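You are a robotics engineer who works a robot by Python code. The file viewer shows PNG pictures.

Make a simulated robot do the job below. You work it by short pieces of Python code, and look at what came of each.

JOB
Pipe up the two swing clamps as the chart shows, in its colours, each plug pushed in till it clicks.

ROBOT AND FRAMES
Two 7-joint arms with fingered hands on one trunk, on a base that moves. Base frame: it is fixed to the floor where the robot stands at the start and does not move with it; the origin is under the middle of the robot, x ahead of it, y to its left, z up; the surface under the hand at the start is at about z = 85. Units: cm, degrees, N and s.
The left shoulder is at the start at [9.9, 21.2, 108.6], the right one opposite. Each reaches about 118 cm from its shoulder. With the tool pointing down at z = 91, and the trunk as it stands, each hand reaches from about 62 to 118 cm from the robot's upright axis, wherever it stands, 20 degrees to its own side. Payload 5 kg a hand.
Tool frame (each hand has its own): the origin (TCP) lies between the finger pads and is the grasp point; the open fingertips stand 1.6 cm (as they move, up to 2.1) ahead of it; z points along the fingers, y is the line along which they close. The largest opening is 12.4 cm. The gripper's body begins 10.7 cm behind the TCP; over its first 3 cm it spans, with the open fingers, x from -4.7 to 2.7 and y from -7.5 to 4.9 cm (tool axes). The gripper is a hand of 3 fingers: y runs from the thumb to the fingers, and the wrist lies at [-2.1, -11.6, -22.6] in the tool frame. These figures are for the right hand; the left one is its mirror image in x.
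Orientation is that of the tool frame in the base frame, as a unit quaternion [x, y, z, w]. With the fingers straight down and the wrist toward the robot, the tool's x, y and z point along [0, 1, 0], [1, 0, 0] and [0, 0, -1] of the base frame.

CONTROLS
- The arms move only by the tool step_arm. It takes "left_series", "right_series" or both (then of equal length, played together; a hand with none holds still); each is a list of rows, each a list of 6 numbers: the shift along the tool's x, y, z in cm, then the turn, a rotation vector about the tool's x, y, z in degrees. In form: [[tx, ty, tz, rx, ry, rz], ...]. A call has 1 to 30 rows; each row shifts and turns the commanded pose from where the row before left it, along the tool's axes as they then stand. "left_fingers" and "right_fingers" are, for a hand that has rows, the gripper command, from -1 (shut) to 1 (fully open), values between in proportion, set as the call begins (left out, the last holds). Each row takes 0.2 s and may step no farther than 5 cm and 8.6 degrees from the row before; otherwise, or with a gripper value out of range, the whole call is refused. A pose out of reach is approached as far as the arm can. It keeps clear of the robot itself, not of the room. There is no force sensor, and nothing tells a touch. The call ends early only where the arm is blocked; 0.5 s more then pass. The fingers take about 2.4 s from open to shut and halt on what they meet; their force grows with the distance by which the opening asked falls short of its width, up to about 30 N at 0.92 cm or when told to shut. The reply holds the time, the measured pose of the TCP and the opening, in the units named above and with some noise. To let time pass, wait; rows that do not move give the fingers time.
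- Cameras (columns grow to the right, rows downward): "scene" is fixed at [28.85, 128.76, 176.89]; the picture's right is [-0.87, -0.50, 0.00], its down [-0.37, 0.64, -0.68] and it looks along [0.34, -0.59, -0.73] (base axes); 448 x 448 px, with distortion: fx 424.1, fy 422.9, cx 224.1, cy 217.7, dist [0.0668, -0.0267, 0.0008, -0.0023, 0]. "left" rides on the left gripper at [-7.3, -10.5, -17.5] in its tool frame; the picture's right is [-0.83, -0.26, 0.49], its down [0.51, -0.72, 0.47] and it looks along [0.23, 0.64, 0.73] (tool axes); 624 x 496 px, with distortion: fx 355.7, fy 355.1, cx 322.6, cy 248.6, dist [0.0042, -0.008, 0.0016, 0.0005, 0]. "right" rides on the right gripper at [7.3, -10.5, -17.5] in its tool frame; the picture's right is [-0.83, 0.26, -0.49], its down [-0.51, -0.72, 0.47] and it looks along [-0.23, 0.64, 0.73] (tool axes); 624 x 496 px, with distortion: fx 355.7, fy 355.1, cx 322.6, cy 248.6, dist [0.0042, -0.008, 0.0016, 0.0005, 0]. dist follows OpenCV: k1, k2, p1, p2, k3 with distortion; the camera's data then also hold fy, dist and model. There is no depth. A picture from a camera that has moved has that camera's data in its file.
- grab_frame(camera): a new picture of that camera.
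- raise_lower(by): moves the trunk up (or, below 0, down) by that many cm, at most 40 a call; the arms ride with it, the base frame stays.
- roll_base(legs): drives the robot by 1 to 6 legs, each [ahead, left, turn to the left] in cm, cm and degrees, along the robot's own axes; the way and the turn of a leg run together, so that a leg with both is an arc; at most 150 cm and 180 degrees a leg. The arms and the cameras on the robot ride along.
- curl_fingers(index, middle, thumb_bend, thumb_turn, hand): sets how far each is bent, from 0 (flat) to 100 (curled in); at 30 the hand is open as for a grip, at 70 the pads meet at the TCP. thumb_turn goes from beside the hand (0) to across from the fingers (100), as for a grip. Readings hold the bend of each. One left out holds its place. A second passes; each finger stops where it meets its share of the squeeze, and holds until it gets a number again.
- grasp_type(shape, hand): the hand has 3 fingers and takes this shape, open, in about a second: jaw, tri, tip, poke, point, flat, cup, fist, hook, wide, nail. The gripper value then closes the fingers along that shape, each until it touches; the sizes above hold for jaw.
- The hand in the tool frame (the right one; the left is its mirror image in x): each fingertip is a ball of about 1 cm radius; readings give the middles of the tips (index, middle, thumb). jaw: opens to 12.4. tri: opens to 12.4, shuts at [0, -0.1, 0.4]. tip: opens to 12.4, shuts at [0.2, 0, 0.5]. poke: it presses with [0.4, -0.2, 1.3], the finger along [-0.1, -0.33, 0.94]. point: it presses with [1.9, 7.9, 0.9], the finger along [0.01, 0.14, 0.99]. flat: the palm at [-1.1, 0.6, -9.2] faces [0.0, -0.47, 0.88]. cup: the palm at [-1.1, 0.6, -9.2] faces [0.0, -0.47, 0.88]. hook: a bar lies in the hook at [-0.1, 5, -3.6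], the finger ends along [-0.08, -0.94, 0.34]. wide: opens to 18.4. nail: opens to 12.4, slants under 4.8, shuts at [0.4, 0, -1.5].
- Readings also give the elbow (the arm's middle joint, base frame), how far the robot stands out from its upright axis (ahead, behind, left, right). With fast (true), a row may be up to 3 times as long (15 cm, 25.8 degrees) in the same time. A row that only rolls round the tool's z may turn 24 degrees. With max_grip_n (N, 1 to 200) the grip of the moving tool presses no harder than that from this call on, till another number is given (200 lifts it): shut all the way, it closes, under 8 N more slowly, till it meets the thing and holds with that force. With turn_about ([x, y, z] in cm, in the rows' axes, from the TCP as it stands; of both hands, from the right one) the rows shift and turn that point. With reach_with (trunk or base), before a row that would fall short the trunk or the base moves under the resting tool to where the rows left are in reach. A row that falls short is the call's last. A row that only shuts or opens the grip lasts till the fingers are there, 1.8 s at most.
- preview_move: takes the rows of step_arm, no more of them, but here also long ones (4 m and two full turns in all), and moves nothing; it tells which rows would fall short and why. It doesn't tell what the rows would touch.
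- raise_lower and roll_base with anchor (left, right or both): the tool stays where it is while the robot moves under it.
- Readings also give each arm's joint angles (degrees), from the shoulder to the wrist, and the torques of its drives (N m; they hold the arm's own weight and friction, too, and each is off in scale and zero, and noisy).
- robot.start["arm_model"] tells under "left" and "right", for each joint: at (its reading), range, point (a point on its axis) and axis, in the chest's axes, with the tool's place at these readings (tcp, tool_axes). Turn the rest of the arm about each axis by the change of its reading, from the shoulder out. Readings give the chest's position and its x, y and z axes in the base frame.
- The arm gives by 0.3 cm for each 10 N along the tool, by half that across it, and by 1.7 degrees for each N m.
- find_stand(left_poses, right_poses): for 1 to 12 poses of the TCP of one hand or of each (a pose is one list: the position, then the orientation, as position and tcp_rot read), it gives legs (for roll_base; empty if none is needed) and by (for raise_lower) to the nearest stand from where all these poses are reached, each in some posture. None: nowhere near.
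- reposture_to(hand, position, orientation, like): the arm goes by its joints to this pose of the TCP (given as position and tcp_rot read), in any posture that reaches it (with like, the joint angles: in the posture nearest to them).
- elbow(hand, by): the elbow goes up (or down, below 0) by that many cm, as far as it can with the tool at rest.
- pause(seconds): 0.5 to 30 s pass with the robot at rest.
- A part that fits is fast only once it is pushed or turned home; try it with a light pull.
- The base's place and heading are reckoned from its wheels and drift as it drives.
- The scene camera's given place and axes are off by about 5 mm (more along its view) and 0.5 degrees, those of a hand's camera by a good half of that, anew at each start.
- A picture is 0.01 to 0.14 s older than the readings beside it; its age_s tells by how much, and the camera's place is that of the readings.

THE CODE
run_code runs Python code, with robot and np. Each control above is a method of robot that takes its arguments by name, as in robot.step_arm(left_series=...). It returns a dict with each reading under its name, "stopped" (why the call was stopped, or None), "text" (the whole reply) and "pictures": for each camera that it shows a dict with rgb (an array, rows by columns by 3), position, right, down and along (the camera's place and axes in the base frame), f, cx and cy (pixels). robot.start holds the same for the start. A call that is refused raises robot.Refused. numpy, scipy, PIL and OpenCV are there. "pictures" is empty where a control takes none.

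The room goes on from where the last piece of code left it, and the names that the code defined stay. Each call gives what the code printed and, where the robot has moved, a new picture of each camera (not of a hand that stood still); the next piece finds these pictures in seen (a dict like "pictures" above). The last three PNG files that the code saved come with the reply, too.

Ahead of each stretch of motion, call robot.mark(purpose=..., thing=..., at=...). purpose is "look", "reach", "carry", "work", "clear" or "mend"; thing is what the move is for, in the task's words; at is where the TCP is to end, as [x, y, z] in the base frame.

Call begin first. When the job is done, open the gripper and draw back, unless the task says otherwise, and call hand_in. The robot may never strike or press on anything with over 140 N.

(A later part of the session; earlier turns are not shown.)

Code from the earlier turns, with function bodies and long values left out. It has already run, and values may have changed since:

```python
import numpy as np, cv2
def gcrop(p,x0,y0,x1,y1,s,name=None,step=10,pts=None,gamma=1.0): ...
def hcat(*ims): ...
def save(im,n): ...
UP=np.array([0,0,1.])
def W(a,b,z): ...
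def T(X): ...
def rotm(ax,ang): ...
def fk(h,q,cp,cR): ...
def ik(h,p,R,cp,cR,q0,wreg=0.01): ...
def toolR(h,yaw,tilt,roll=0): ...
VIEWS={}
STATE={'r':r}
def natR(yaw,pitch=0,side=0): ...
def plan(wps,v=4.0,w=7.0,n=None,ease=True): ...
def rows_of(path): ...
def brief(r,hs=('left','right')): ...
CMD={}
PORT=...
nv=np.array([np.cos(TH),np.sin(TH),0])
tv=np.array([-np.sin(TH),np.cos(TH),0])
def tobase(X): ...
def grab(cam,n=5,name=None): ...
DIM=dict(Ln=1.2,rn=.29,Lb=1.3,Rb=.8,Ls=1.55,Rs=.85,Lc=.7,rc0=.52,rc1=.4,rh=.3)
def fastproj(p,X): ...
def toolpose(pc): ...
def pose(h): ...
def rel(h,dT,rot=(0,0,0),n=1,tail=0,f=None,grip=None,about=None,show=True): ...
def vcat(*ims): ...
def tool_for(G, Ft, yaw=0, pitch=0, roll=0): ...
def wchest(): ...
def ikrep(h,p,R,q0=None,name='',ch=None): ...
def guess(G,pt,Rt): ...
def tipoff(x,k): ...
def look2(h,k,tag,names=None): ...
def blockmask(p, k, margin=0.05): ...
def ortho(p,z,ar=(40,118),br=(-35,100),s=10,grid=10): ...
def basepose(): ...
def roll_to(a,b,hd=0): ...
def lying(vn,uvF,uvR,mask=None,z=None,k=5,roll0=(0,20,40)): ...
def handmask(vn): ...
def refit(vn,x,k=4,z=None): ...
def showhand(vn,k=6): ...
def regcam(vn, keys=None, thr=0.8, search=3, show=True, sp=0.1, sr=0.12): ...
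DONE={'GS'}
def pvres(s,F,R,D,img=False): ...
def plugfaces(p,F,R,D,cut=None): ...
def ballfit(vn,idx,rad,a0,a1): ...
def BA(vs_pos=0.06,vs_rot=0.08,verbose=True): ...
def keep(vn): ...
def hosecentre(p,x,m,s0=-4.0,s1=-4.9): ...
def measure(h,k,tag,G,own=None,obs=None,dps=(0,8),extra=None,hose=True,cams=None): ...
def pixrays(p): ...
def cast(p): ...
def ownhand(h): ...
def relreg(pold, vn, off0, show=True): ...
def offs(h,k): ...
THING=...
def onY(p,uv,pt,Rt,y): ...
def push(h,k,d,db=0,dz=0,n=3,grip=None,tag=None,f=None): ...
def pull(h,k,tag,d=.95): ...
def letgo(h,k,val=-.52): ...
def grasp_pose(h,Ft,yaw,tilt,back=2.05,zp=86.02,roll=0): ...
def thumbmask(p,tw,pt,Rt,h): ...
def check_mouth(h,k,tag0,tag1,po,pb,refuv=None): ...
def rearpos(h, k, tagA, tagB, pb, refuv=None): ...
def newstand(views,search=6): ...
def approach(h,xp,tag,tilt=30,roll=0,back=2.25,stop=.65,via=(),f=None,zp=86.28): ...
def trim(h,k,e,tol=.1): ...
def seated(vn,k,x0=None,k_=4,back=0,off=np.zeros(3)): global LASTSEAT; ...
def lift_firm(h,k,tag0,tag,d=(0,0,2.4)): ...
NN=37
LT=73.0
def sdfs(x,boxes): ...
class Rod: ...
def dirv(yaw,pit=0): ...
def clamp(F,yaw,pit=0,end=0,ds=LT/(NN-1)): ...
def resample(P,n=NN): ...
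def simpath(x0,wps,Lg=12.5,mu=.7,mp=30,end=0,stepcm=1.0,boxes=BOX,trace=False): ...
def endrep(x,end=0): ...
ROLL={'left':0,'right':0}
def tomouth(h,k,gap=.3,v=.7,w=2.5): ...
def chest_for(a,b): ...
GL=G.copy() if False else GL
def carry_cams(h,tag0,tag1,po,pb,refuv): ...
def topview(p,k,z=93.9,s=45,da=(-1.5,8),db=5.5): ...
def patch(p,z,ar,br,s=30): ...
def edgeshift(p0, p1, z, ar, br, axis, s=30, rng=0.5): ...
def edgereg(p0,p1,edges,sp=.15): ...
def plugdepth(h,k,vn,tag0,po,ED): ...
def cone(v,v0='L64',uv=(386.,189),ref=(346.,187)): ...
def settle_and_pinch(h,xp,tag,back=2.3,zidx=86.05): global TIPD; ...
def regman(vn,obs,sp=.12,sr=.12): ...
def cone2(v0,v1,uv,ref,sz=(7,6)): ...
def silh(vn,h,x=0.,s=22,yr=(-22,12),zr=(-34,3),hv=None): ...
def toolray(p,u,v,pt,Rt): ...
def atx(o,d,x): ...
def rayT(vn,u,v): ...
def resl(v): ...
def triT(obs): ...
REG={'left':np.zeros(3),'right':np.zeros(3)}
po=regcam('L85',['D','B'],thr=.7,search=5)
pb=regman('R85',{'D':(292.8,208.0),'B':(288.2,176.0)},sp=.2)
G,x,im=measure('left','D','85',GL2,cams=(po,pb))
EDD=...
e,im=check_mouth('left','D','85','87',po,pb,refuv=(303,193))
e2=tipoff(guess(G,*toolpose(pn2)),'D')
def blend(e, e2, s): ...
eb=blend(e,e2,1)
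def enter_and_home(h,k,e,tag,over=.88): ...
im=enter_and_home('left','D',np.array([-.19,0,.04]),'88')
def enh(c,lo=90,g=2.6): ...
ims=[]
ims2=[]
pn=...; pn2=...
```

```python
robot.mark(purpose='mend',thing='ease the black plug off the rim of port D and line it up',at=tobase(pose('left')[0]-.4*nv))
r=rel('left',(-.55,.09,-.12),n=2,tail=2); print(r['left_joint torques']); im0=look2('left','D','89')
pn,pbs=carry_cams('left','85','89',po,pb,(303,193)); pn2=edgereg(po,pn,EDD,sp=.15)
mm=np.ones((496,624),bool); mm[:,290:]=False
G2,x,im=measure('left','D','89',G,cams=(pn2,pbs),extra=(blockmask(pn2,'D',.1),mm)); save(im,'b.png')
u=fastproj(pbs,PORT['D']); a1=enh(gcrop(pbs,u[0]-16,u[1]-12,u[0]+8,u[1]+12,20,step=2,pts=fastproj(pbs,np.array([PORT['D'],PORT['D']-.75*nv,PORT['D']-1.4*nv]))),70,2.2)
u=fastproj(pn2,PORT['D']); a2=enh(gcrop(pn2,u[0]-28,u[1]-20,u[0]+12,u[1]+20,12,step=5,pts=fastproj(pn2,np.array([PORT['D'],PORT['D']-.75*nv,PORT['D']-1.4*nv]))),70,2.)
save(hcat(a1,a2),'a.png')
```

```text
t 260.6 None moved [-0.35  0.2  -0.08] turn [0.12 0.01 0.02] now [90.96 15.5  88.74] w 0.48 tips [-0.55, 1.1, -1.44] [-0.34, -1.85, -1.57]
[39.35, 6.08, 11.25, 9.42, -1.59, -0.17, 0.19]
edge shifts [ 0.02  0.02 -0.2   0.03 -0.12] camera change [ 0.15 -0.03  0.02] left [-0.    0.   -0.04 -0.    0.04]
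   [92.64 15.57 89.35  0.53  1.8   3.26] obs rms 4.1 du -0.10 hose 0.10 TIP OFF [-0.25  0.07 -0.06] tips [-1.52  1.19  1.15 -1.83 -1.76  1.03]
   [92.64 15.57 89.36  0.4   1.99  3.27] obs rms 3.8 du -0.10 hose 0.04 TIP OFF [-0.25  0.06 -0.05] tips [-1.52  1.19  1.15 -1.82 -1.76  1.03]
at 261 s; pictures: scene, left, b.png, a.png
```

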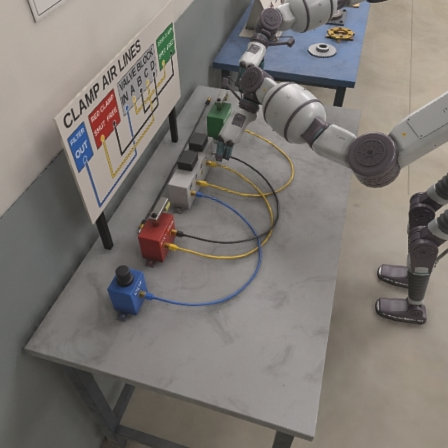

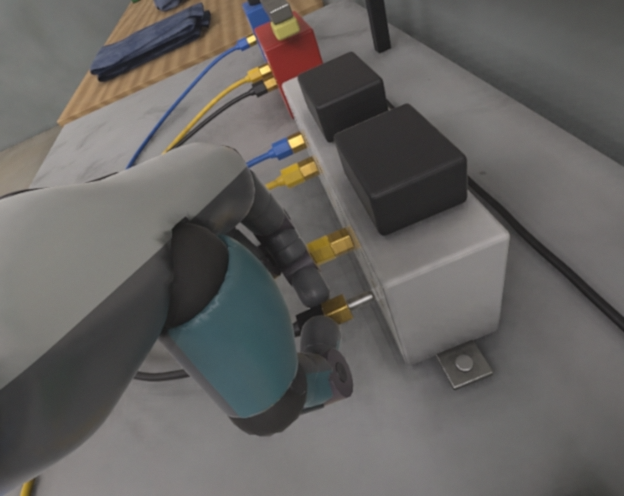

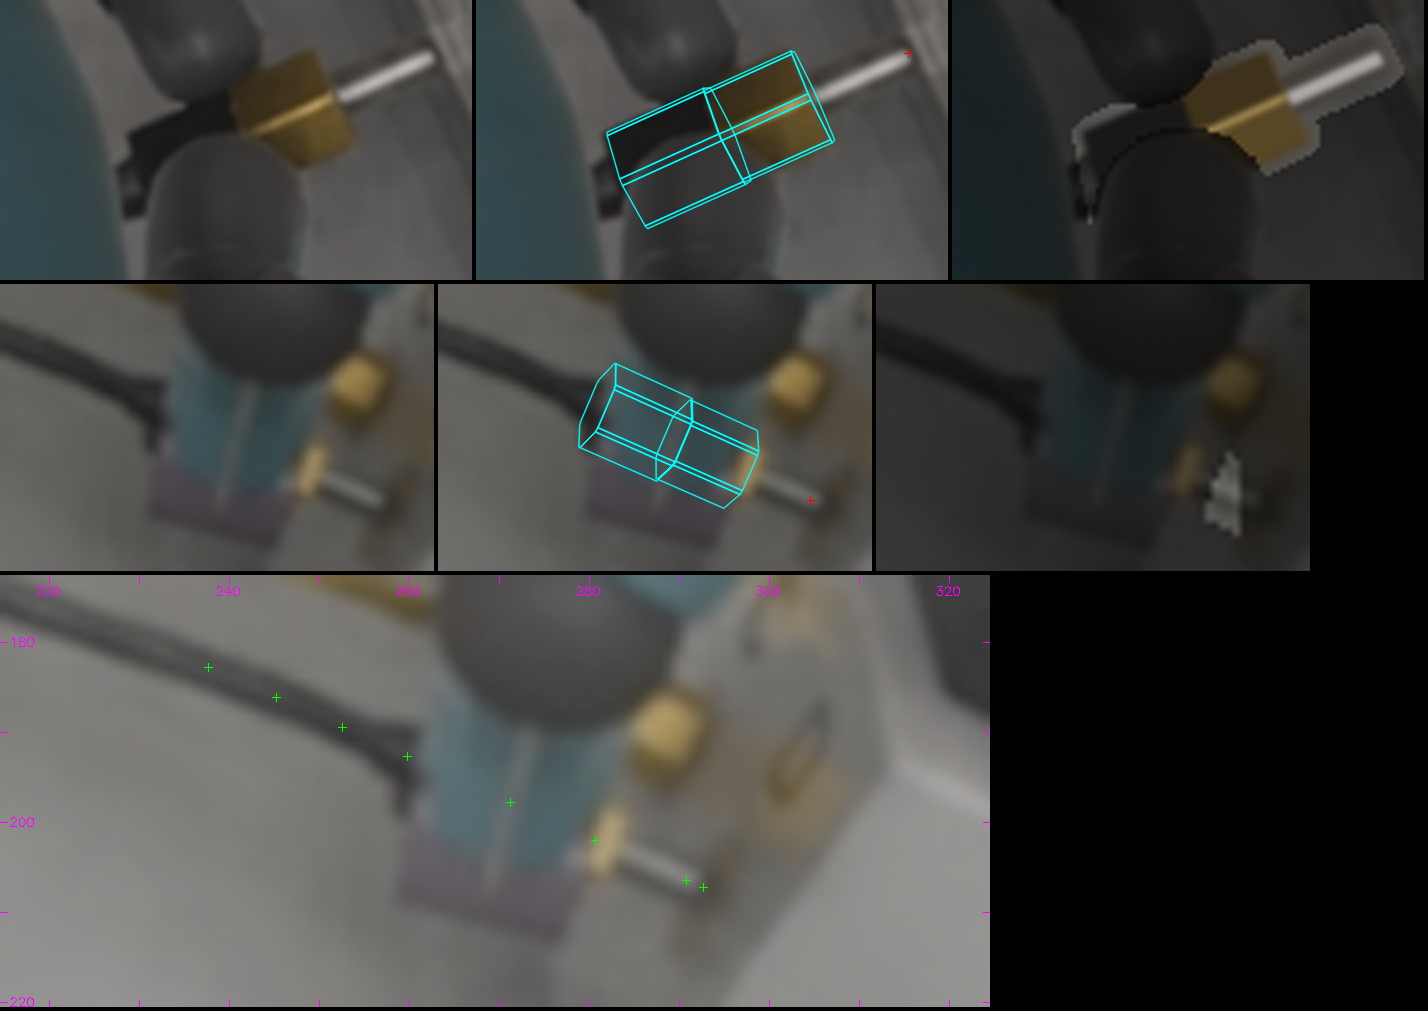

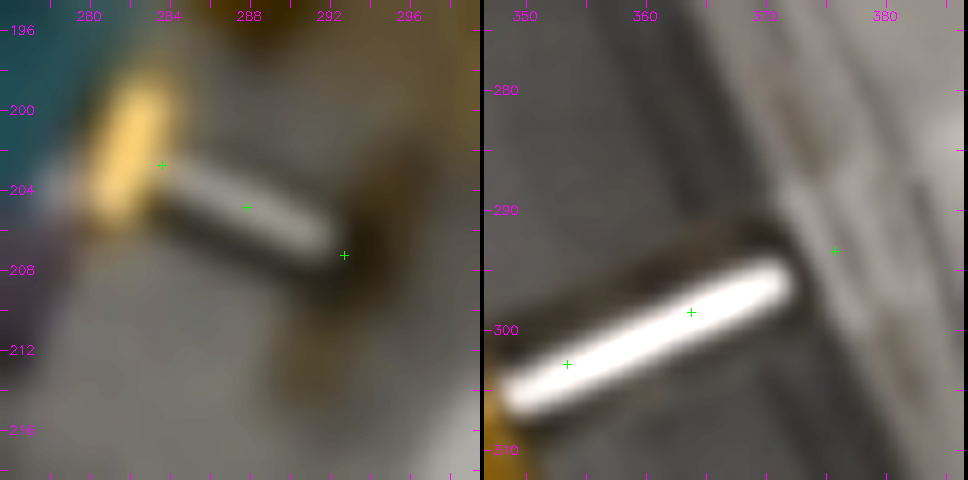

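```python
G=G2; robot.mark(purpose='work',thing=THING['D'],at=tobase(pose('left')[0]+1.8*nv))
r=rel('left',(.68,-.03,.02),n=3,tail=1); im0=look2('left','D','90'); EOFF=np.array([.15,.05,.02]); x,im=plugdepth('left','D','L90','85',po,EDD); save(vcat(im0,im),'a.png')
```

```text
t 261.9 None moved [ 0.57 -0.04 -0.11] turn [-0.1  -0.05  0.09] now [91.54 15.46 88.63] w 0.49 tips [-0.55, 1.1, -1.44] [-0.33, -1.72, -1.61]
edge shifts [ 0.03  0.04 -0.1   0.02  0.01] camera change [ 0.05 -0.02 -0.01] left [-0.    0.   -0.06 -0.    0.05]
   L90 F - port [-1.15 -0.08  0.06] angles [0.6  3.08 2.11] rms 5.0 tips [-1.52  1.35  0.89 -1.84 -1.46  0.82] tq [40.96, 4.44, 11.26, 10.11, -1.63, 0.54, 0.31]
at 262 s; pictures: scene, left, a.png
```

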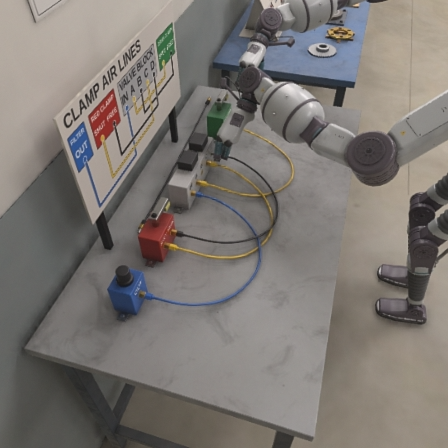

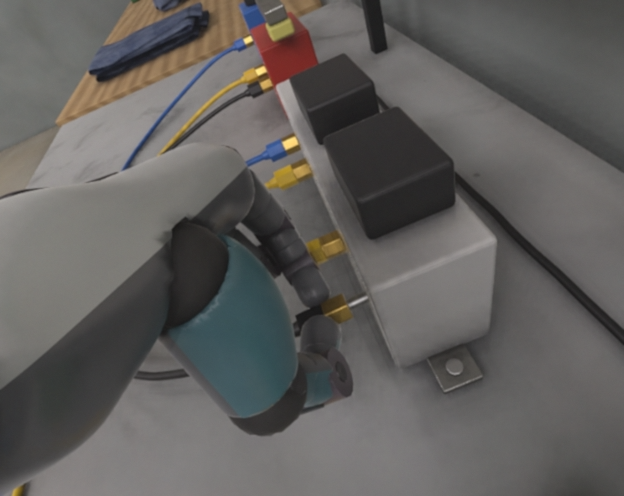

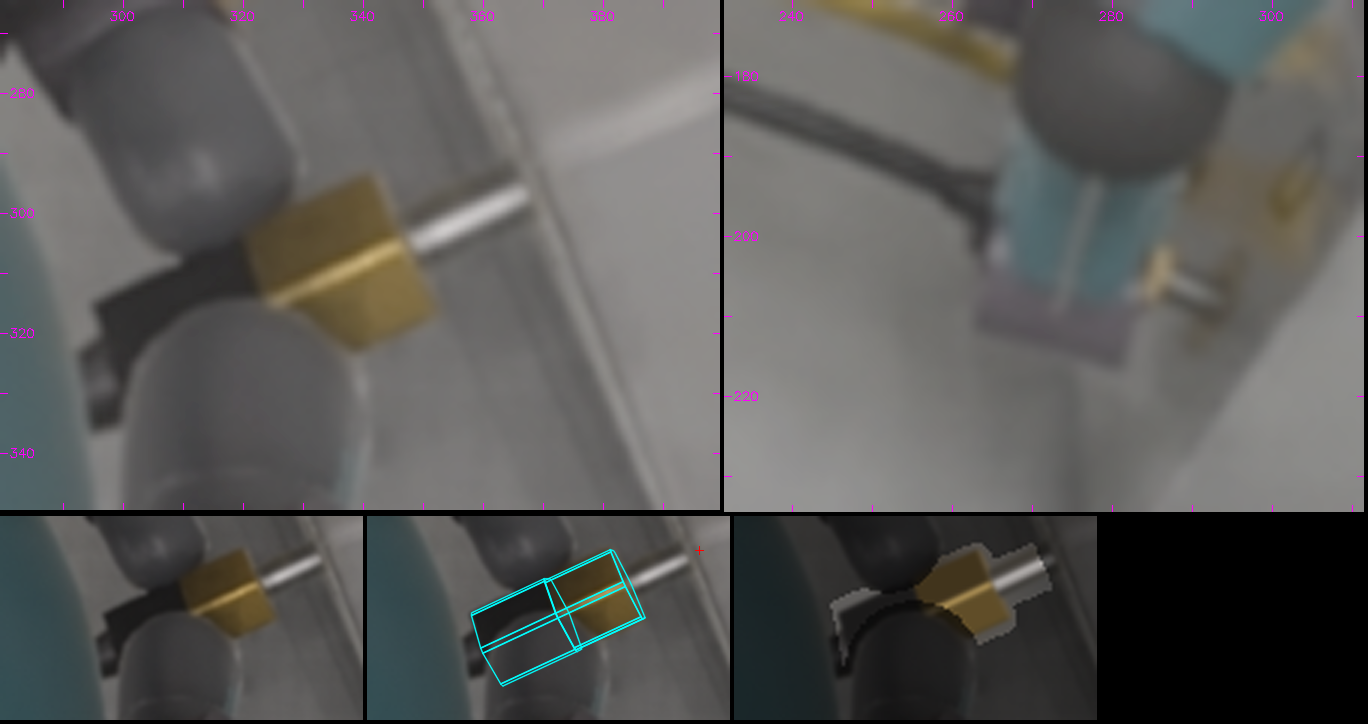

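```python
r=rel('left',(1.95,0,.08),n=8,tail=2,f=-1,grip=200); im0=look2('left','D','91'); x,im=plugdepth('left','D','L91','85',po,EDD); save(vcat(im0,im),'a.png')
```

```text
t 264.1 None moved [ 1.62 -0.01  0.07] turn [0.03 0.   0.09] now [93.16 15.45 88.7 ] w 0.32 tips [-0.48, 1.15, -1.36] [-0.1, -1.62, -1.61]
edge shifts [ 0.01  0.02 -0.07  0.01  0.08] camera change [-0.    0.   -0.03] left [-0.    0.   -0.07  0.    0.07]
   L91 F - port [0.07 0.05 0.  ] angles [-0.54 -0.27  1.79] rms 2.4 tips [-1.29  1.26  0.82 -1.72 -1.51  0.78] tq [48.7, 3.52, 13.73, 10.52, -3.37, 3.16, 0.63]
at 264 s; pictures: scene, left, a.png
```

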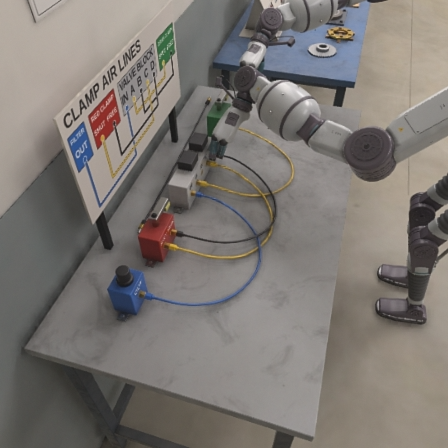

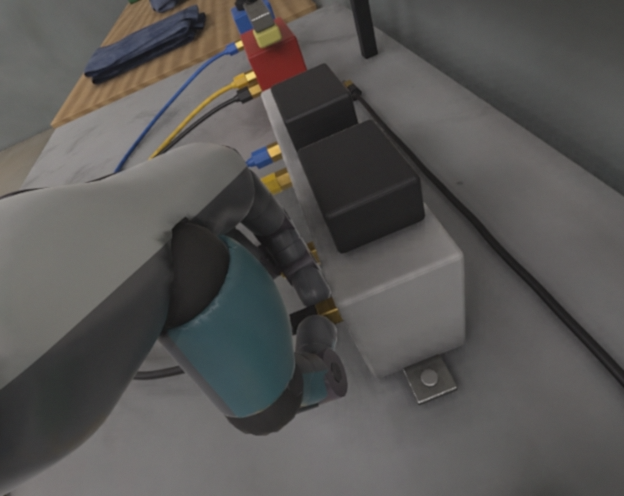

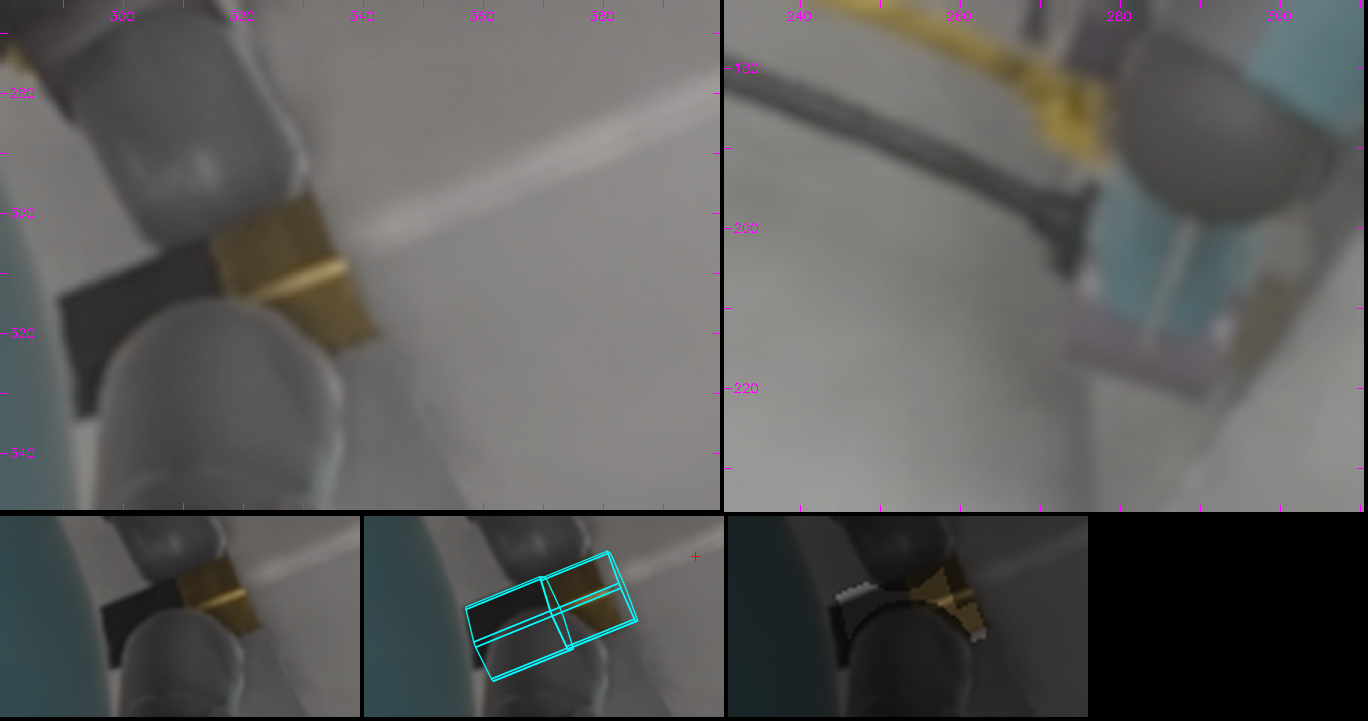

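```python
r=rel('left',(.2,0,0),n=1,tail=0); im0=look2('left','D','92'); x,im=plugdepth('left','D','L92','85',po,EDD)
c=cone2('R91','R92',(270,198),(250,174),(6,7)); print('cone against the yellow hose',c)
if abs(c[0])<.6:
    robot.mark(purpose='work',thing='light pull: the black plug in port D',at=tobase(pose('left')[0]-.3*nv))
    r=rel('left',(-1.05,0,0),n=4,tail=2); im1=look2('left','D','93'); x,im=plugdepth('left','D','L93','85',po,EDD); save(vcat(im0,im1,im),'a.png')
else: save(vcat(im0,im),'a.png')
```

```text
t 264.4 None moved [ 0.02 -0.    0.01] turn [0.03 0.   0.09] now [93.18 15.44 88.7 ] w 0.32 tips [-0.48, 1.15, -1.36] [-0.12, -1.65, -1.66]
edge shifts [ 0.01  0.02 -0.07  0.01  0.08] camera change [-0.    0.01 -0.03] left [-0.    0.   -0.07  0.    0.07]
   L92 F - port [0.07 0.04 0.01] angles [-0.79 -0.5   1.87] rms 2.3 tips [-1.28  1.27  0.81 -1.69 -1.54  0.82] tq [49.7, 3.48, 13.38, 11.84, -3.4, 3.65, 0.77]
cone against the yellow hose [0.09 0.04]
t 265.7 None moved [-0.16 -0.09 -0.11] turn [-0.08  0.03 -0.23] now [93.02 15.35 88.59] w 0.29 tips [-0.54, 1.07, -1.32] [-0.17, -1.63, -1.63]
edge shifts [-0.16 -0.17 -0.09 -0.12  0.02] camera change [0.03 0.1  0.07] left [-0.   -0.   -0.06  0.    0.06]
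   L93 F - port [ 0.06  0.06 -0.01] angles [-0.44 -0.33  2.03] rms 2.3 tips [-1.31  1.19  0.79 -1.76 -1.51  0.81] tq [40.05, 4.22, 10.37, 10.04, -0.88, -1.42, -0.06]
at 266 s; pictures: scene, a.png
```

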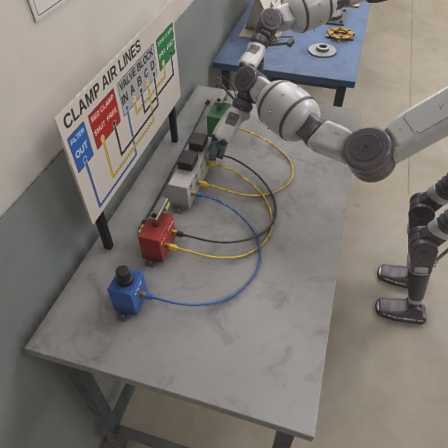

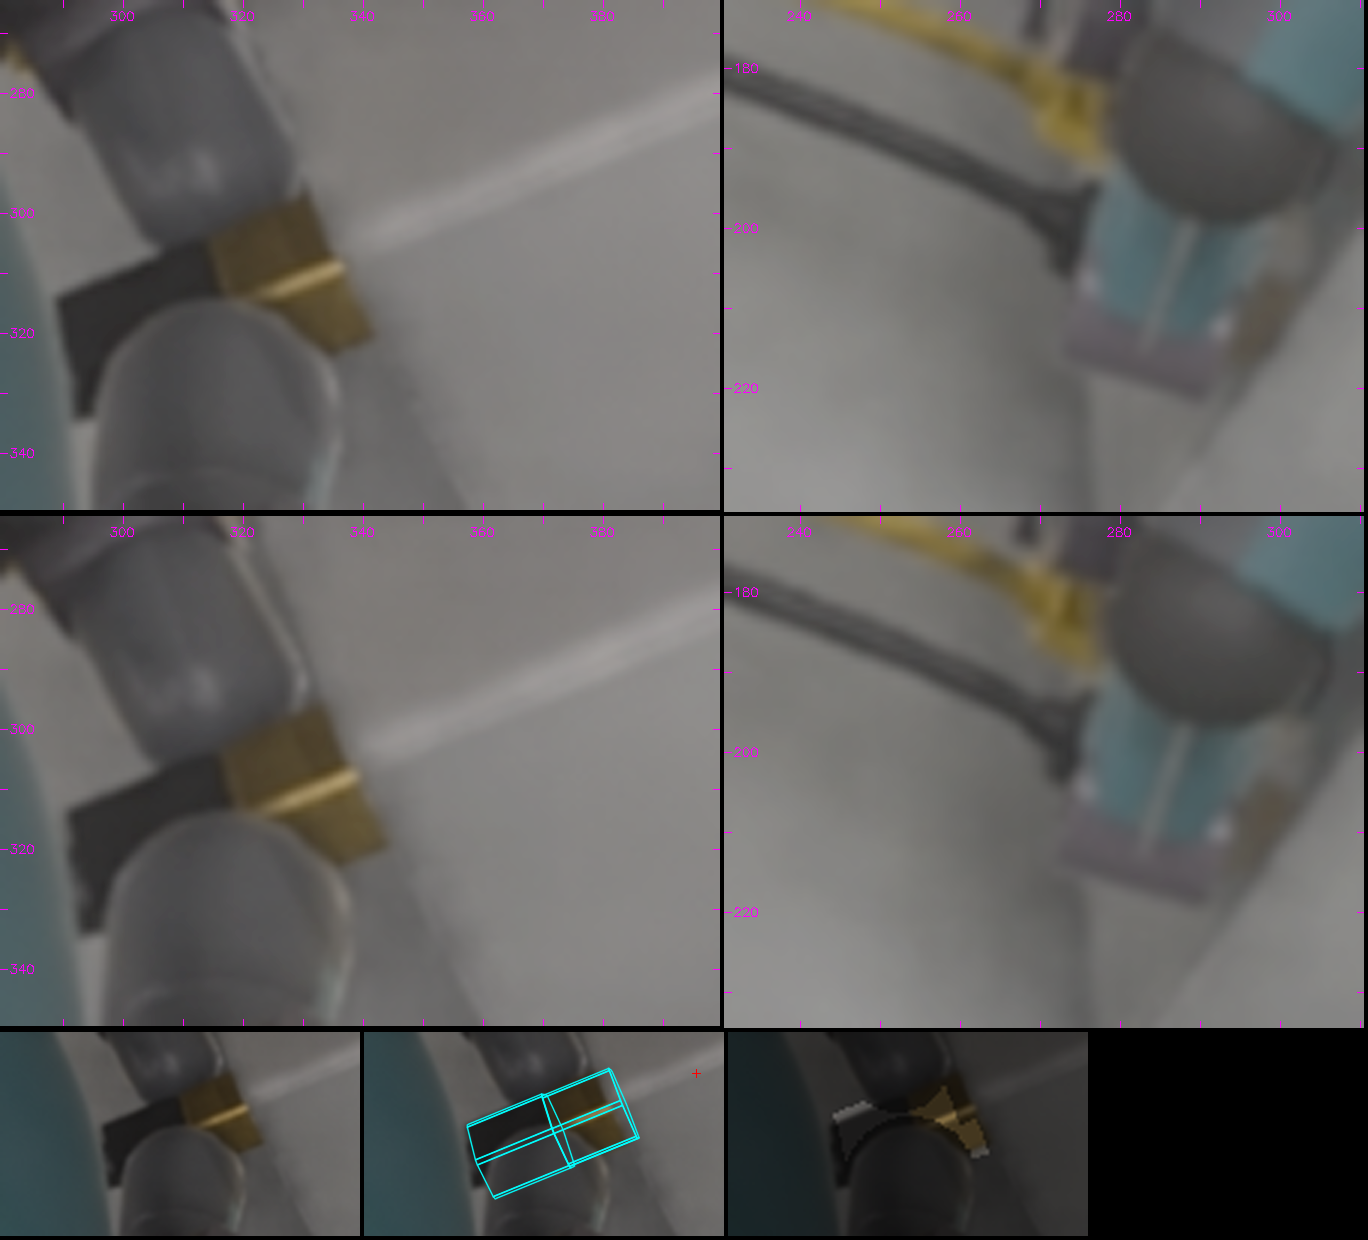

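```python
DONE.add('D')
BOX2=[((49.5,-30.3,70),(114.8,89.3,85.1)),((94.5,12.6,80),(100.4,37.6,93.95)),((94.5,48.2,80),(100.4,58,93.95)),((94.5,-7.8,80),(100.4,2.1,93.95)),
 ((95.6,15.4,90),(99.9,34.5,97.3)),((96.2,45.7,94.9),(98.5,54.3,98.3)),((96.2,-10.2,94.9),(98.5,-1.5,98.3)),((109,2,100),(110,62,135)),((117,-100,0),(130,200,200)),((109.9,6.4,80),(111.8,8.3,100)),((96.2,-10.1,80),(98.6,-7,85.6))]
x2k,L=resample([[106.85,-22.1,85.85],[106.6,-14,85.45],[105.6,10,85.4],[105.1,35,85.4],[104.7,50.7,85.85]]); print(L)
def simpin(x0,wps,stepcm=1.2,boxes=BOX2,**pr):
    r=Rod(x0,boxes=boxes,**pr); wps=np.array(wps,float); out=[]
    for A_,B_ in zip(wps[:-1],wps[1:]):
        n=int(np.ceil(np.linalg.norm(B_-A_)/stepcm))
        for t in np.arange(1,n+1)/n: r.step({2:A_+t*(B_-A_)},it=12)
        d=r.x[0]-r.x[3]; d/=np.linalg.norm(d); print('pin',B_,'natural yaw %.0f pitch %.0f'%(np.degrees(np.arctan2(d[1],d[0])),np.degrees(np.arcsin(d[2]))),endrep(r.x)); out.append(r.x.copy())
    return out
pin=[x2k[2],(106.7,-18,89),(106.5,-18,95),(106,-19,105),(105,-20,120),(104,-21,135),(104,-21,146),(103,-21,153),(85,-21,154),(68,-20,154),(68,-17,150),(68,-8,143),(68,4,128),(72,16,112),(80,23,98),(87.7,25.1,89.45)]
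for pr in (dict(Lg=14,mu=.125,mp=60),dict(Lg=14,mu=.3,mp=25)):
    print(pr); tr=simpin(x2k,pin,**pr)
```

```text
72.85441852110884
{'Lg': 14, 'mu': 0.125, 'mp': 60}
pin [106.7 -18.   89. ] natural yaw -88 pitch 10 tip (104.7,50.7,85.9) yaw 91 mina 104.7
pin [106.5 -18.   95. ] natural yaw -88 pitch 26 tip (104.7,49.1,85.9) yaw 91 mina 104.7
pin [106. -19. 105.] natural yaw -89 pitch 47 tip (104.9,43.2,85.9) yaw 91 mina 104.9
pin [105. -20. 120.] natural yaw -90 pitch 67 tip (105.1,31.3,85.9) yaw 90 mina 105.0
pin [104. -21. 135.] natural yaw -92 pitch 76 tip (105.0,17.5,85.6) yaw 89 mina 104.0
pin [104. -21. 146.] natural yaw -92 pitch 82 tip (104.7,4.4,85.3) yaw 88 mina 104.0
pin [103. -21. 153.] natural yaw -95 pitch 84 tip (104.0,-7.8,85.3) yaw 86 mina 103.0
pin [ 85. -21. 154.] natural yaw -161 pitch 85 tip (93.6,-17.8,85.3) yaw 21 mina 84.7
pin [ 68. -20. 154.] natural yaw -180 pitch 85 tip (77.1,-19.9,85.3) yaw 1 mina 67.6
pin [ 68. -17. 150.] natural yaw -3 pitch 86 tip (77.2,-19.9,85.3) yaw -14 mina 65.4
pin [ 68.  -8. 143.] natural yaw -38 pitch 82 tip (77.3,-20.2,85.4) yaw -48 mina 64.6
pin [ 68.   4. 128.] natural yaw -66 pitch 72 tip (76.8,-21.1,85.9) yaw -67 mina 65.4
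pin [ 72.  16. 112.] natural yaw -72 pitch 54 tip (76.9,-21.7,85.9) yaw -67 mina 66.8
pin [80. 23. 98.] natural yaw 1 pitch 38 tip (78.2,-21.9,85.9) yaw -40 mina 59.3
pin [87.7  25.1  89.45] natural yaw 15 pitch 12 tip (78.1,-22.1,85.9) yaw -40 mina 61.4
{'Lg': 14, 'mu': 0.3, 'mp': 25}
pin [106.7 -18.   89. ] natural yaw -88 pitch 13 tip (104.7,50.7,85.9) yaw 91 mina 104.7
pin [106.5 -18.   95. ] natural yaw -88 pitch 29 tip (104.8,49.1,85.9) yaw 91 mina 104.8
pin [106. -19. 105.] natural yaw -89 pitch 47 tip (104.9,43.5,85.9) yaw 91 mina 104.9
pin [105. -20. 120.] natural yaw -90 pitch 66 tip (105.1,32.0,86.0) yaw 90 mina 105.0
pin [104. -21. 135.] natural yaw -92 pitch 75 tip (105.0,19.1,85.4) yaw 89 mina 104.0
pin [104. -21. 146.] natural yaw -91 pitch 81 tip (104.7,6.5,85.4) yaw 89 mina 104.0
pin [103. -21. 153.] natural yaw -95 pitch 84 tip (104.0,-7.2,85.4) yaw 86 mina 103.0
pin [ 85. -21. 154.] natural yaw -161 pitch 85 tip (93.6,-17.7,85.4) yaw 22 mina 84.7
pin [ 68. -20. 154.] natural yaw 180 pitch 86 tip (76.6,-19.9,85.4) yaw 1 mina 67.7
pin [ 68. -17. 150.] natural yaw -4 pitch 84 tip (76.7,-19.9,85.3) yaw -14 mina 64.5
pin [ 68.  -8. 143.] natural yaw -41 pitch 81 tip (76.8,-20.0,85.4) yaw -49 mina 64.3
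pin [ 68.   4. 128.] natural yaw -66 pitch 72 tip (76.2,-20.8,86.0) yaw -67 mina 65.2
pin [ 72.  16. 112.] natural yaw -75 pitch 55 tip (76.3,-21.1,85.9) yaw -67 mina 66.5
pin [80. 23. 98.] natural yaw -34 pitch 42 tip (76.9,-21.1,85.9) yaw -57 mina 61.8
pin [87.7  25.1  89.45] natural yaw 5 pitch 16 tip (77.3,-20.7,85.9) yaw -48 mina 61.3
at 266 s; pictures: none, as the robot has not moved
```

```python
SPH=[((-.3,-2.6,-1.6),1),((0,-5.3,-2.3),1.7),((-.3,-5.3,-6.3),1.9),((0,-3.5,-9.5),2.2),((-.4,2.6,-1.4),1),((-.5,4.9,-1.9),1.5),((-.7,6.7,-4.1),1.5),((-.8,4,-9),1.6),((1.7,4,-9),1.6),((1.7,4,-4.5),1.6),((1.3,-.4,-5.7),1)]
SPH+=[((x,y,z),2.0) for x in (-1.2,1.9) for y,z in ((2.5,-10),(-1,-12),(-4.5,-14.5))]+[((1.3,-7.3,-17.8),3.4),((2.1,-11.6,-22.6),6.0),((-7.3,-10.5,-17.5),2),((-4,-9,-17.5),1.2)]
def clear(h,p,R,q=None,boxes=BOX2[1:]):
    P=np.array([s for s,_ in SPH])*([1,1,1] if h=='left' else [-1,1,1]); rad=np.array([r for _,r in SPH]); X=T(P@R.T+p)
    if q is not None:
        pts=fk(h,q,*wchest())[2]; w_,e_=T(pts[5]),T(pts[3]); X=np.r_[X,[w_+(e_-w_)*t for t in (.2,.35,.5,.7,.9)]]; rad=np.r_[rad,5,7,7.5,6,6]
    D=np.array([d-rad for d,_ in sdfs(X,boxes)]); i,j=np.unravel_index(D.argmin(),D.shape); return 'clear %.1f (box %d, ball %d)'%(D.min(),i+1,j)
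def pathrep(x0,wps,Gh,q,sim=True,**pr):
    tr=simpath(x0,[w[:5] for w in wps],boxes=BOX2,stepcm=1.2,**pr); ds=LT/(NN-1)
    for w_,x in zip(wps,tr):
        p,R=tool_for(Gh,w_[:3],*w_[3:]); q,e,mg,pts=ik('left',p,R,*wchest(),q)
        t=np.diff(x[1:5],axis=0)/ds; M=np.cross(t[1],t[2])/ds*pr['Lg']**3; Mt=R.T@np.array([nv,tv,UP]).T@M
        hd=min((d-.3).min() for d,_ in sdfs(x,BOX2[1:]))
        print(w_,np.round(q),'err %.1f mg %.0f'%(e,mg),clear('left',p,R,q),'M',np.round(Mt[1:]),endrep(x),'hose clr %.1f'%hd)
    return tr
G14={'f':np.array([-2.35,-.2,-.2]),'R':GL['R']}
K2P=[(106.8,-20.6,85.85,-88,0,0),(106.7,-20.6,90,-88,10,0),(106.3,-21,97,-88,25,0),(105.5,-22,108,-85,42,0),(104,-23,122,-78,55,0),(103,-25,138,-70,65,0),(102,-27,150,-65,70,0),(100,-27,156,-60,72,0),(84,-21,156,-60,72,0),(62,-13,155,-60,72,0),(62,-5,146,-60,70,0),(64,6,131,-55,62,0),(69,17,114,-42,45,0),(78,24,100,-15,20,0),(85.5,25.1,92.5,-2,5,-1),(89.9,25.1,89.45,0,0,-1.5),(94.4,25.1,89.45,0,0,-1.5)]
tr=pathrep(x2k,K2P,G14,np.array([76,7,-70,46,42,-46,51.]),Lg=14,mu=.125,mp=60)
```

```text
(106.8, -20.6, 85.85, -88, 0, 0) [ 78.   5. -71.  40.  44. -45.  48.] err 0.0 mg 28 clear 1.9 (box 8, ball 6) M [-38.  -3.] tip (104.7,50.8,85.9) yaw 91 mina 104.7 hose clr 3.9
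(106.7, -20.6, 90, -88, 10, 0) [ 78.  10. -68.  47.  51. -43.  48.] err 0.0 mg 33 clear 2.0 (box 8, ball 6) M [-57.   0.] tip (104.7,50.5,85.9) yaw 91 mina 104.7 hose clr 3.8
(106.3, -21, 97, -88, 25, 0) [ 76.  15. -63.  54.  62. -39.  46.] err 0.0 mg 38 clear 2.4 (box 8, ball 6) M [-58.   4.] tip (104.8,48.1,85.9) yaw 91 mina 104.8 hose clr 4.0
(105.5, -22, 108, -85, 42, 0) [ 75.  19. -58.  64.  66. -35.  56.] err 0.0 mg 42 clear 3.5 (box 8, ball 6) M [-66.  14.] tip (105.0,41.7,85.9) yaw 90 mina 104.8 hose clr 4.1
(104, -23, 122, -78, 55, 0) [ 75.  21. -51.  77.  51. -36.  81.] err 0.0 mg 44 clear 5.6 (box 8, ball 6) M [-83.  26.] tip (104.8,30.7,85.9) yaw 87 mina 102.9 hose clr 2.4
(103, -25, 138, -70, 65, 0) [ 77.  15. -42.  84.  34. -46.  99.] err 0.0 mg 38 clear 7.4 (box 8, ball 6) M [-84.  28.] tip (103.9,14.9,85.5) yaw 86 mina 101.7 hose clr 1.8
(102, -27, 150, -65, 70, 0) [ 84.  11. -40.  85.  26. -52. 110.] err 0.0 mg 34 clear 9.0 (box 8, ball 6) M [-92.  23.] tip (102.6,-1.8,85.3) yaw 85 mina 100.8 hose clr 1.4
(100, -27, 156, -60, 72, 0) [ 87.   9. -39.  88.  20. -60. 116.] err 0.0 mg 32 clear 11.6 (box 8, ball 6) M [-104.   23.] tip (100.5,-14.9,85.3) yaw 79 mina 98.8 hose clr 4.9
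(84, -21, 156, -60, 72, 0) [ 79.  16. -33. 116.  20. -78. 119.] err 0.0 mg 28 clear 27.6 (box 8, ball 6) M [-143.   29.] tip (92.3,-18.2,85.3) yaw 2 mina 83.1 hose clr 8.7
(62, -13, 155, -60, 72, 0) [  81.   25.  -27.  144.   33. -101.  130.] err 1.6 mg 0 clear 43.8 (box 4, ball 25) M [-151.   26.] tip (73.3,-14.3,85.3) yaw -17 mina 61.1 hose clr 21.9
(62, -5, 146, -60, 70, 0) [  58.    3.    4.  144.   33. -108.   89.] err 5.3 mg 0 clear 41.6 (box 1, ball 25) M [-94. -10.] tip (73.3,-14.4,85.3) yaw -42 mina 59.0 hose clr 21.9
(64, 6, 131, -55, 62, 0) [ 36.  -1.  25. 144.  40. -98.  62.] err 4.4 mg 0 clear 40.3 (box 7, ball 6) M [-69.   4.] tip (72.8,-15.2,85.9) yaw -62 mina 59.1 hose clr 22.6
(69, 17, 114, -42, 45, 0) [ 13.  17.  18. 141.  24. -78.  71.] err 0.0 mg 3 clear 28.2 (box 4, ball 5) M [-52.  41.] tip (73.1,-16.0,85.9) yaw -61 mina 58.5 hose clr 22.7
(78, 24, 100, -15, 20, 0) [ 24.  10.   6. 122. -17. -93.  75.] err 0.0 mg 22 clear 17.2 (box 1, ball 5) M [-133.  -35.] tip (74.2,-16.2,85.9) yaw -40 mina 54.6 hose clr 16.2
(85.5, 25.1, 92.5, -2, 5, -1) [ 37.  -0.   8.  99. -36. -97.  73.] err 0.0 mg 18 clear 9.6 (box 1, ball 5) M [-136.  -24.] tip (74.2,-16.2,85.9) yaw -37 mina 55.9 hose clr 7.2
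(89.9, 25.1, 89.45, 0, 0, -1.5) [ 43.  -0.   8.  86. -39. -96.  76.] err 0.0 mg 19 clear 5.3 (box 1, ball 5) M [-126.  -17.] tip (74.0,-16.6,85.9) yaw -39 mina 57.8 hose clr 2.8
(94.4, 25.1, 89.45, 0, 0, -1.5) [ 48.   1.   7.  77. -37. -95.  79.] err 0.0 mg 20 clear 0.8 (box 1, ball 5) M [-126.   -9.] tip (73.5,-17.2,85.9) yaw -48 mina 60.6 hose clr -1.7
at 266 s; pictures: none, as the robot has not moved
```

```python
K2P=[(106.8,-20.6,85.85,-88,0,0),(106.7,-20.6,90,-88,10,0),(106.3,-21,97,-88,25,0),(106,-22,108,-88,42,0),(105.5,-23,122,-87,55,0),(105,-25,138,-86,63,0),(104.5,-27,150,-85,68,0),(102,-27,157,-85,70,0),(86,-21,157.5,-88,70,0),(66,-13,157,-92,70,0),(65,-5,147,-92,68,0),(67,6,131,-85,60,0),(72,17,114,-60,42,0),(80,24,100,-22,18,0),(86,25.1,92.5,-3,4,-1),(89.9,25.1,89.45,0,0,-1.5),(94.4,25.1,89.45,0,0,-1.5)]
tr=pathrep(x2k,K2P,G14,np.array([76,7,-70,46,42,-46,51.]),Lg=14,mu=.125,mp=60)
for pr in (dict(Lg=14,mu=.09,mp=50),dict(Lg=14,mu=.17,mp=110),dict(Lg=13,mu=.3,mp=25),dict(Lg=14,mu=.6,mp=12)):
    t=simpath(x2k,[w[:5] for w in K2P],boxes=BOX2,stepcm=1.2,**pr); print(pr,[tuple(np.round(x[-1]).astype(int).tolist()) for x in t[6:-1]],endrep(t[-1]))
```

```text
(106.8, -20.6, 85.85, -88, 0, 0) [ 78.   5. -71.  40.  44. -45.  48.] err 0.0 mg 28 clear 1.9 (box 8, ball 6) M [-38.  -3.] tip (104.7,50.8,85.9) yaw 91 mina 104.7 hose clr 3.9
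(106.7, -20.6, 90, -88, 10, 0) [ 78.  10. -68.  47.  51. -43.  48.] err 0.0 mg 33 clear 2.0 (box 8, ball 6) M [-57.   0.] tip (104.7,50.5,85.9) yaw 91 mina 104.7 hose clr 3.8
(106.3, -21, 97, -88, 25, 0) [ 76.  15. -63.  54.  62. -39.  46.] err 0.0 mg 38 clear 2.4 (box 8, ball 6) M [-58.   4.] tip (104.8,48.1,85.9) yaw 91 mina 104.8 hose clr 4.0
(106, -22, 108, -88, 42, 0) [ 76.  18. -57.  60.  73. -36.  46.] err 0.0 mg 41 clear 2.7 (box 8, ball 6) M [-65.   3.] tip (104.9,41.7,85.9) yaw 91 mina 104.9 hose clr 4.2
(105.5, -23, 122, -87, 55, 0) [ 79.  19. -52.  67.  77. -35.  55.] err 0.0 mg 42 clear 3.3 (box 8, ball 6) M [-80.   5.] tip (105.1,30.8,85.9) yaw 90 mina 105.1 hose clr 4.4
(105, -25, 138, -86, 63, 0) [ 87.  19. -52.  69.  76. -36.  67.] err 0.0 mg 42 clear 3.9 (box 8, ball 6) M [-91.   5.] tip (105.0,15.5,85.4) yaw 89 mina 104.7 hose clr 4.1
(104.5, -27, 150, -85, 68, 0) [ 95.  17. -53.  68.  75. -36.  77.] err 0.0 mg 40 clear 4.5 (box 8, ball 6) M [-99.   5.] tip (104.7,-1.3,85.3) yaw 89 mina 104.2 hose clr 3.9
(102, -27, 157, -85, 70, 0) [ 99.  17. -52.  70.  74. -39.  83.] err 0.0 mg 40 clear 7.0 (box 8, ball 6) M [-137.    8.] tip (102.7,-19.3,85.4) yaw 80 mina 101.8 hose clr 9.7
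(86, -21, 157.5, -88, 70, 0) [ 89.  29. -41. 100.  66. -50.  97.] err 0.0 mg 44 clear 22.7 (box 8, ball 6) M [-167.    6.] tip (86.5,-18.3,85.6) yaw -21 mina 85.9 hose clr 12.4
(66, -13, 157, -92, 70, 0) [ 81.  45. -30. 128.  73. -56. 108.] err 0.0 mg 16 clear 41.6 (box 7, ball 6) M [-159.   16.] tip (69.0,-11.1,85.4) yaw -23 mina 66.0 hose clr 25.4
(65, -5, 147, -92, 68, 0) [ 61.  57. -20. 132.  82. -47.  93.] err 0.0 mg 12 clear 37.2 (box 7, ball 6) M [-79. -20.] tip (69.2,-11.4,85.3) yaw -69 mina 63.3 hose clr 25.3
(67, 6, 131, -85, 60, 0) [ 28.  76.  -9. 131.  90. -28.  72.] err 0.0 mg 13 clear 34.0 (box 7, ball 6) M [-47.  -3.] tip (68.7,-12.3,85.9) yaw -83 mina 65.7 hose clr 25.8
(72, 17, 114, -60, 42, 0) [  6.  74.  -0. 130.  41. -39. 103.] err 0.0 mg 14 clear 24.6 (box 4, ball 5) M [-28.  55.] tip (68.8,-13.3,85.9) yaw -83 mina 65.0 hose clr 25.9
(80, 24, 100, -22, 18, 0) [ 34.  52. -27. 119.  14. -90. 113.] err 0.0 mg 25 clear 14.8 (box 1, ball 5) M [-140.  -24.] tip (70.9,-14.6,85.9) yaw -47 mina 54.7 hose clr 14.3
(86, 25.1, 92.5, -3, 4, -1) [  54.   45.  -48.   98.   19. -105.  123.] err 0.0 mg 10 clear 9.0 (box 1, ball 5) M [-140.   13.] tip (71.0,-14.6,85.9) yaw -42 mina 54.5 hose clr 6.7
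(89.9, 25.1, 89.45, 0, 0, -1.5) [  68.   44.  -67.   86.   31. -100.  130.] err 0.0 mg 15 clear 5.3 (box 1, ball 5) M [-125.    7.] tip (70.9,-14.8,85.9) yaw -41 mina 55.9 hose clr 2.8
(94.4, 25.1, 89.45, 0, 0, -1.5) [ 76.  41. -76.  77.  36. -95. 131.] err 0.0 mg 20 clear 0.8 (box 1, ball 5) M [-126.   10.] tip (70.2,-15.6,85.9) yaw -51 mina 58.7 hose clr -1.7
{'Lg': 14, 'mu': 0.09, 'mp': 50} [(105, -2, 85), (103, -20, 85), (87, -18, 86), (68, -11, 85), (70, -14, 85), (70, -17, 86), (70, -19, 86), (72, -21, 86), (72, -21, 86), (71, -22, 86)] tip (69.7,-22.7,85.9) yaw -64 mina 61.9
{'Lg': 14, 'mu': 0.17, 'mp': 110} [(105, 0, 85), (103, -18, 85), (88, -19, 85), (71, -12, 85), (72, -12, 85), (71, -13, 86), (71, -13, 86), (73, -13, 86), (73, -12, 86), (73, -12, 86)] tip (72.6,-12.7,85.8) yaw -40 mina 58.3
{'Lg': 13, 'mu': 0.3, 'mp': 25} [(105, 0, 85), (103, -19, 86), (87, -18, 86), (67, -10, 85), (69, -13, 85), (68, -14, 86), (68, -14, 86), (70, -14, 86), (71, -14, 86), (71, -14, 86)] tip (70.7,-13.8,85.9) yaw -45 mina 57.8
{'Lg': 14, 'mu': 0.6, 'mp': 12} [(105, 1, 85), (103, -20, 86), (87, -18, 86), (67, -10, 86), (69, -13, 85), (69, -13, 86), (69, -13, 86), (69, -13, 86), (70, -13, 86), (71, -13, 86)] tip (71.0,-12.6,86.0) yaw -47 mina 57.8
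at 266 s; pictures: none, as the robot has not moved
```

```python
print('blue table corner',triT([('S81',213,63),('L81',456,77)]))
def rows2(spec,tail=0):
    # spec: hand -> (waypoints, v, w, start row)
    rows={h:[[0.]*6]*s+rows_of(plan([pose(h)]+list(x),v,w)) for h,(x,v,w,s) in spec.items()}; n=max(len(r) for r in rows.values())+tail
    return {h:r+[[0.]*6]*(n-len(r)) for h,r in rows.items()},n
def play(rows,n,**kw0):
    k=int(np.ceil(n/30)); m=int(np.ceil(n/k))
    for i in range(0,n,m):
        kw={h+'_series':x[i:i+m] for h,x in rows.items()}
        if i==0: kw.update(kw0)
        r=robot.step_arm(**kw); STATE['r']=r
        if r['stopped']: print('STOPPED',r['text']); break
    CMD.clear(); return r
xp=np.array([106.8,-20.6,85.85,-88,0,0]); pg,Rg=grasp_pose('left',xp[:2],xp[3],15,back=2.3,zp=86.28)
p0,R0=pose('left'); w0=(p0+W(-.5,0,3.2),R0)
wl=[w0,(W(90,12,100),rotm(UP,np.radians(-10))@R0),(W(93,-2,106),toolR('left',-45,14)),(W(101,-18,104),toolR('left',-82,14)),(pg+W(-.5,-1,9),Rg),(pg+W(0,-.3,4),Rg)]
wr=[(W(82,-26,101),natR(65,22)),(W(72,-44,106),natR(42,25))]
P=plan([pose('left')]+wl,4,7); q=np.array(STATE['r']['left_joint angles'],float)
for p,R in P[::2]:
    q,e,mg,pts=ik('left',p,R,*wchest(),q); print(T(p),np.round(q),'%.1f %.0f'%(e,mg),clear('left',p,R,q))
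q=None
for p,R in wr: q=ikrep('right',p,R,q)
```

```text
blue table corner (array([114.96, -51.01,  84.35]), [0.14, 0.14])
[93.02 15.35 88.59] [  60.   24.  -47.   76.    4. -107.  118.] 0.0 8 clear -0.1 (box 1, ball 5)
[92.28 15.28 92.78] [  54.   17.  -31.   81.  -11. -110.  105.] 0.0 5 clear 0.9 (box 1, ball 5)
[90.05 12.4  99.54] [  50.    9.  -19.   92.  -25. -111.   85.] 0.0 4 clear 5.0 (box 4, ball 5)
[ 90.63   7.21 103.45] [  49.   -3.   -8.   96.  -33. -104.   64.] 0.0 11 clear 8.1 (box 4, ball 5)
[ 91.97   1.63 105.55] [  52.    2.  -16.   96.  -19. -105.   63.] 0.0 10 clear 9.5 (box 6, ball 4)
[ 93.72  -4.29 105.96] [  58.   10.  -29.   93.    0. -101.   67.] 0.0 14 clear 8.1 (box 6, ball 5)
[ 96.03 -10.46 105.59] [ 67.  15. -42.  87.  17. -92.  69.] 0.0 23 clear 7.7 (box 6, ball 4)
[ 99.19 -16.33 104.71] [ 79.  18. -62.  78.  35. -76.  69.] 0.0 39 clear 9.2 (box 6, ball 4)
[103.94 -18.93 100.15] [ 85.  15. -72.  63.  46. -59.  60.] 0.0 38 clear 4.9 (box 8, ball 6)
[106.45 -19.33  92.88] [ 81.  10. -71.  50.  46. -51.  51.] 0.0 33 clear 2.4 (box 8, ball 6)
[106.82 -18.66  88.69] [ 79.   8. -70.  45.  46. -47.  49.] 0.0 31 clear 2.0 (box 8, ball 6)
 [ 62.  50. -53.  98.  98. -45. -40.] err 0.0 marg 46 elbow [ 39. -69. 114.] wrist [ 76. -44. 118.]
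 [ 19.  63.  -7. 118.  84. -42. -20.] err 0.0 marg 26 elbow [ 19. -77. 114.] wrist [ 59. -59. 122.]
at 266 s; pictures: none, as the robot has not moved
```

```python
w0=letgo('left','D',val=-.64); ROLL['left']=0
p0,R0=pose('left'); w0=(p0+W(-.5,0,3.2),R0)
wl=[w0,(W(90.5,12,99.5),rotm(UP,np.radians(-12))@R0),(W(94,-2,105),toolR('left',-48,16)),(W(101,-18,104),toolR('left',-82,15)),(pg+W(-.5,-1,9),Rg),(pg+W(0,-.3,4),Rg)]
wr=[(W(84,-25,101),natR(66,22)),(W(78,-42,104),natR(50,25))]
rows,n=rows2({'left':(wl,3.5,7,0),'right':(wr,4,7,0)},tail=2)
rr=robot.preview_move(left_series=rows['left'],right_series=rows['right']); print(n,rr['text'])
if 'every row is in reach' in rr['text']:
    robot.mark(purpose='reach',thing='right plug of the rear black hose',at=tobase(pg))
    r=play(rows,n,left_fingers=-.52); brief(r)
    grab('left',6,'L94'); grab('right',6,'R94'); grab('scene',6,'S94')
    xp,im=refit('L94',xp); save(im,'a.png'); save(gcrop(VIEWS['R94'],200,0,624,300,2.5,step=20,gamma=.8),'b.png')
```

```text
open 2.55
23 every row is in reach
left fingertips at the last pose, as now bent (base frame): [[110.5, 6.3, 90.3], [107.2, 8.4, 94.0], [106.2, 5.4, 90.3]]
right fingertips at the last pose, as now bent (base frame): [[85.7, -22.2, 106.1], [85.3, -26.7, 108.9], [84.0, -26.0, 104.3]]
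t 272.0 stopped None base [12.86, -10.86, 12.8]
  left T [106.81 -20.1   88.65] w 3.06 tips [[-0.41, 2.41, -1.36], [1.27, -0.31, -5.66], [-0.34, -2.58, -1.6]] q [75.7, 5.7, -60.3, 43.6, 39.6, -48.7, 44.4] elb [ 56.   9. 115.]
  right T [ 77.3  -43.19 103.93] w 2.45 tips [[0.32, 2.2, -1.39], [-1.22, -0.43, -5.7], [0.24, -2.23, -1.56]] q [83.2, 73.7, -85.6, 106.1, 124.0, -22.2, -49.6] elb [ 28. -80. 130.]
L94 plug [107.   -21.05  85.85 -88.67   0.     0.78] rms 4.9 tips [-2.48  2.63  4.27 -2.54 -2.36  4.47]
at 272 s; pictures: scene, right, left, a.png, b.png
```

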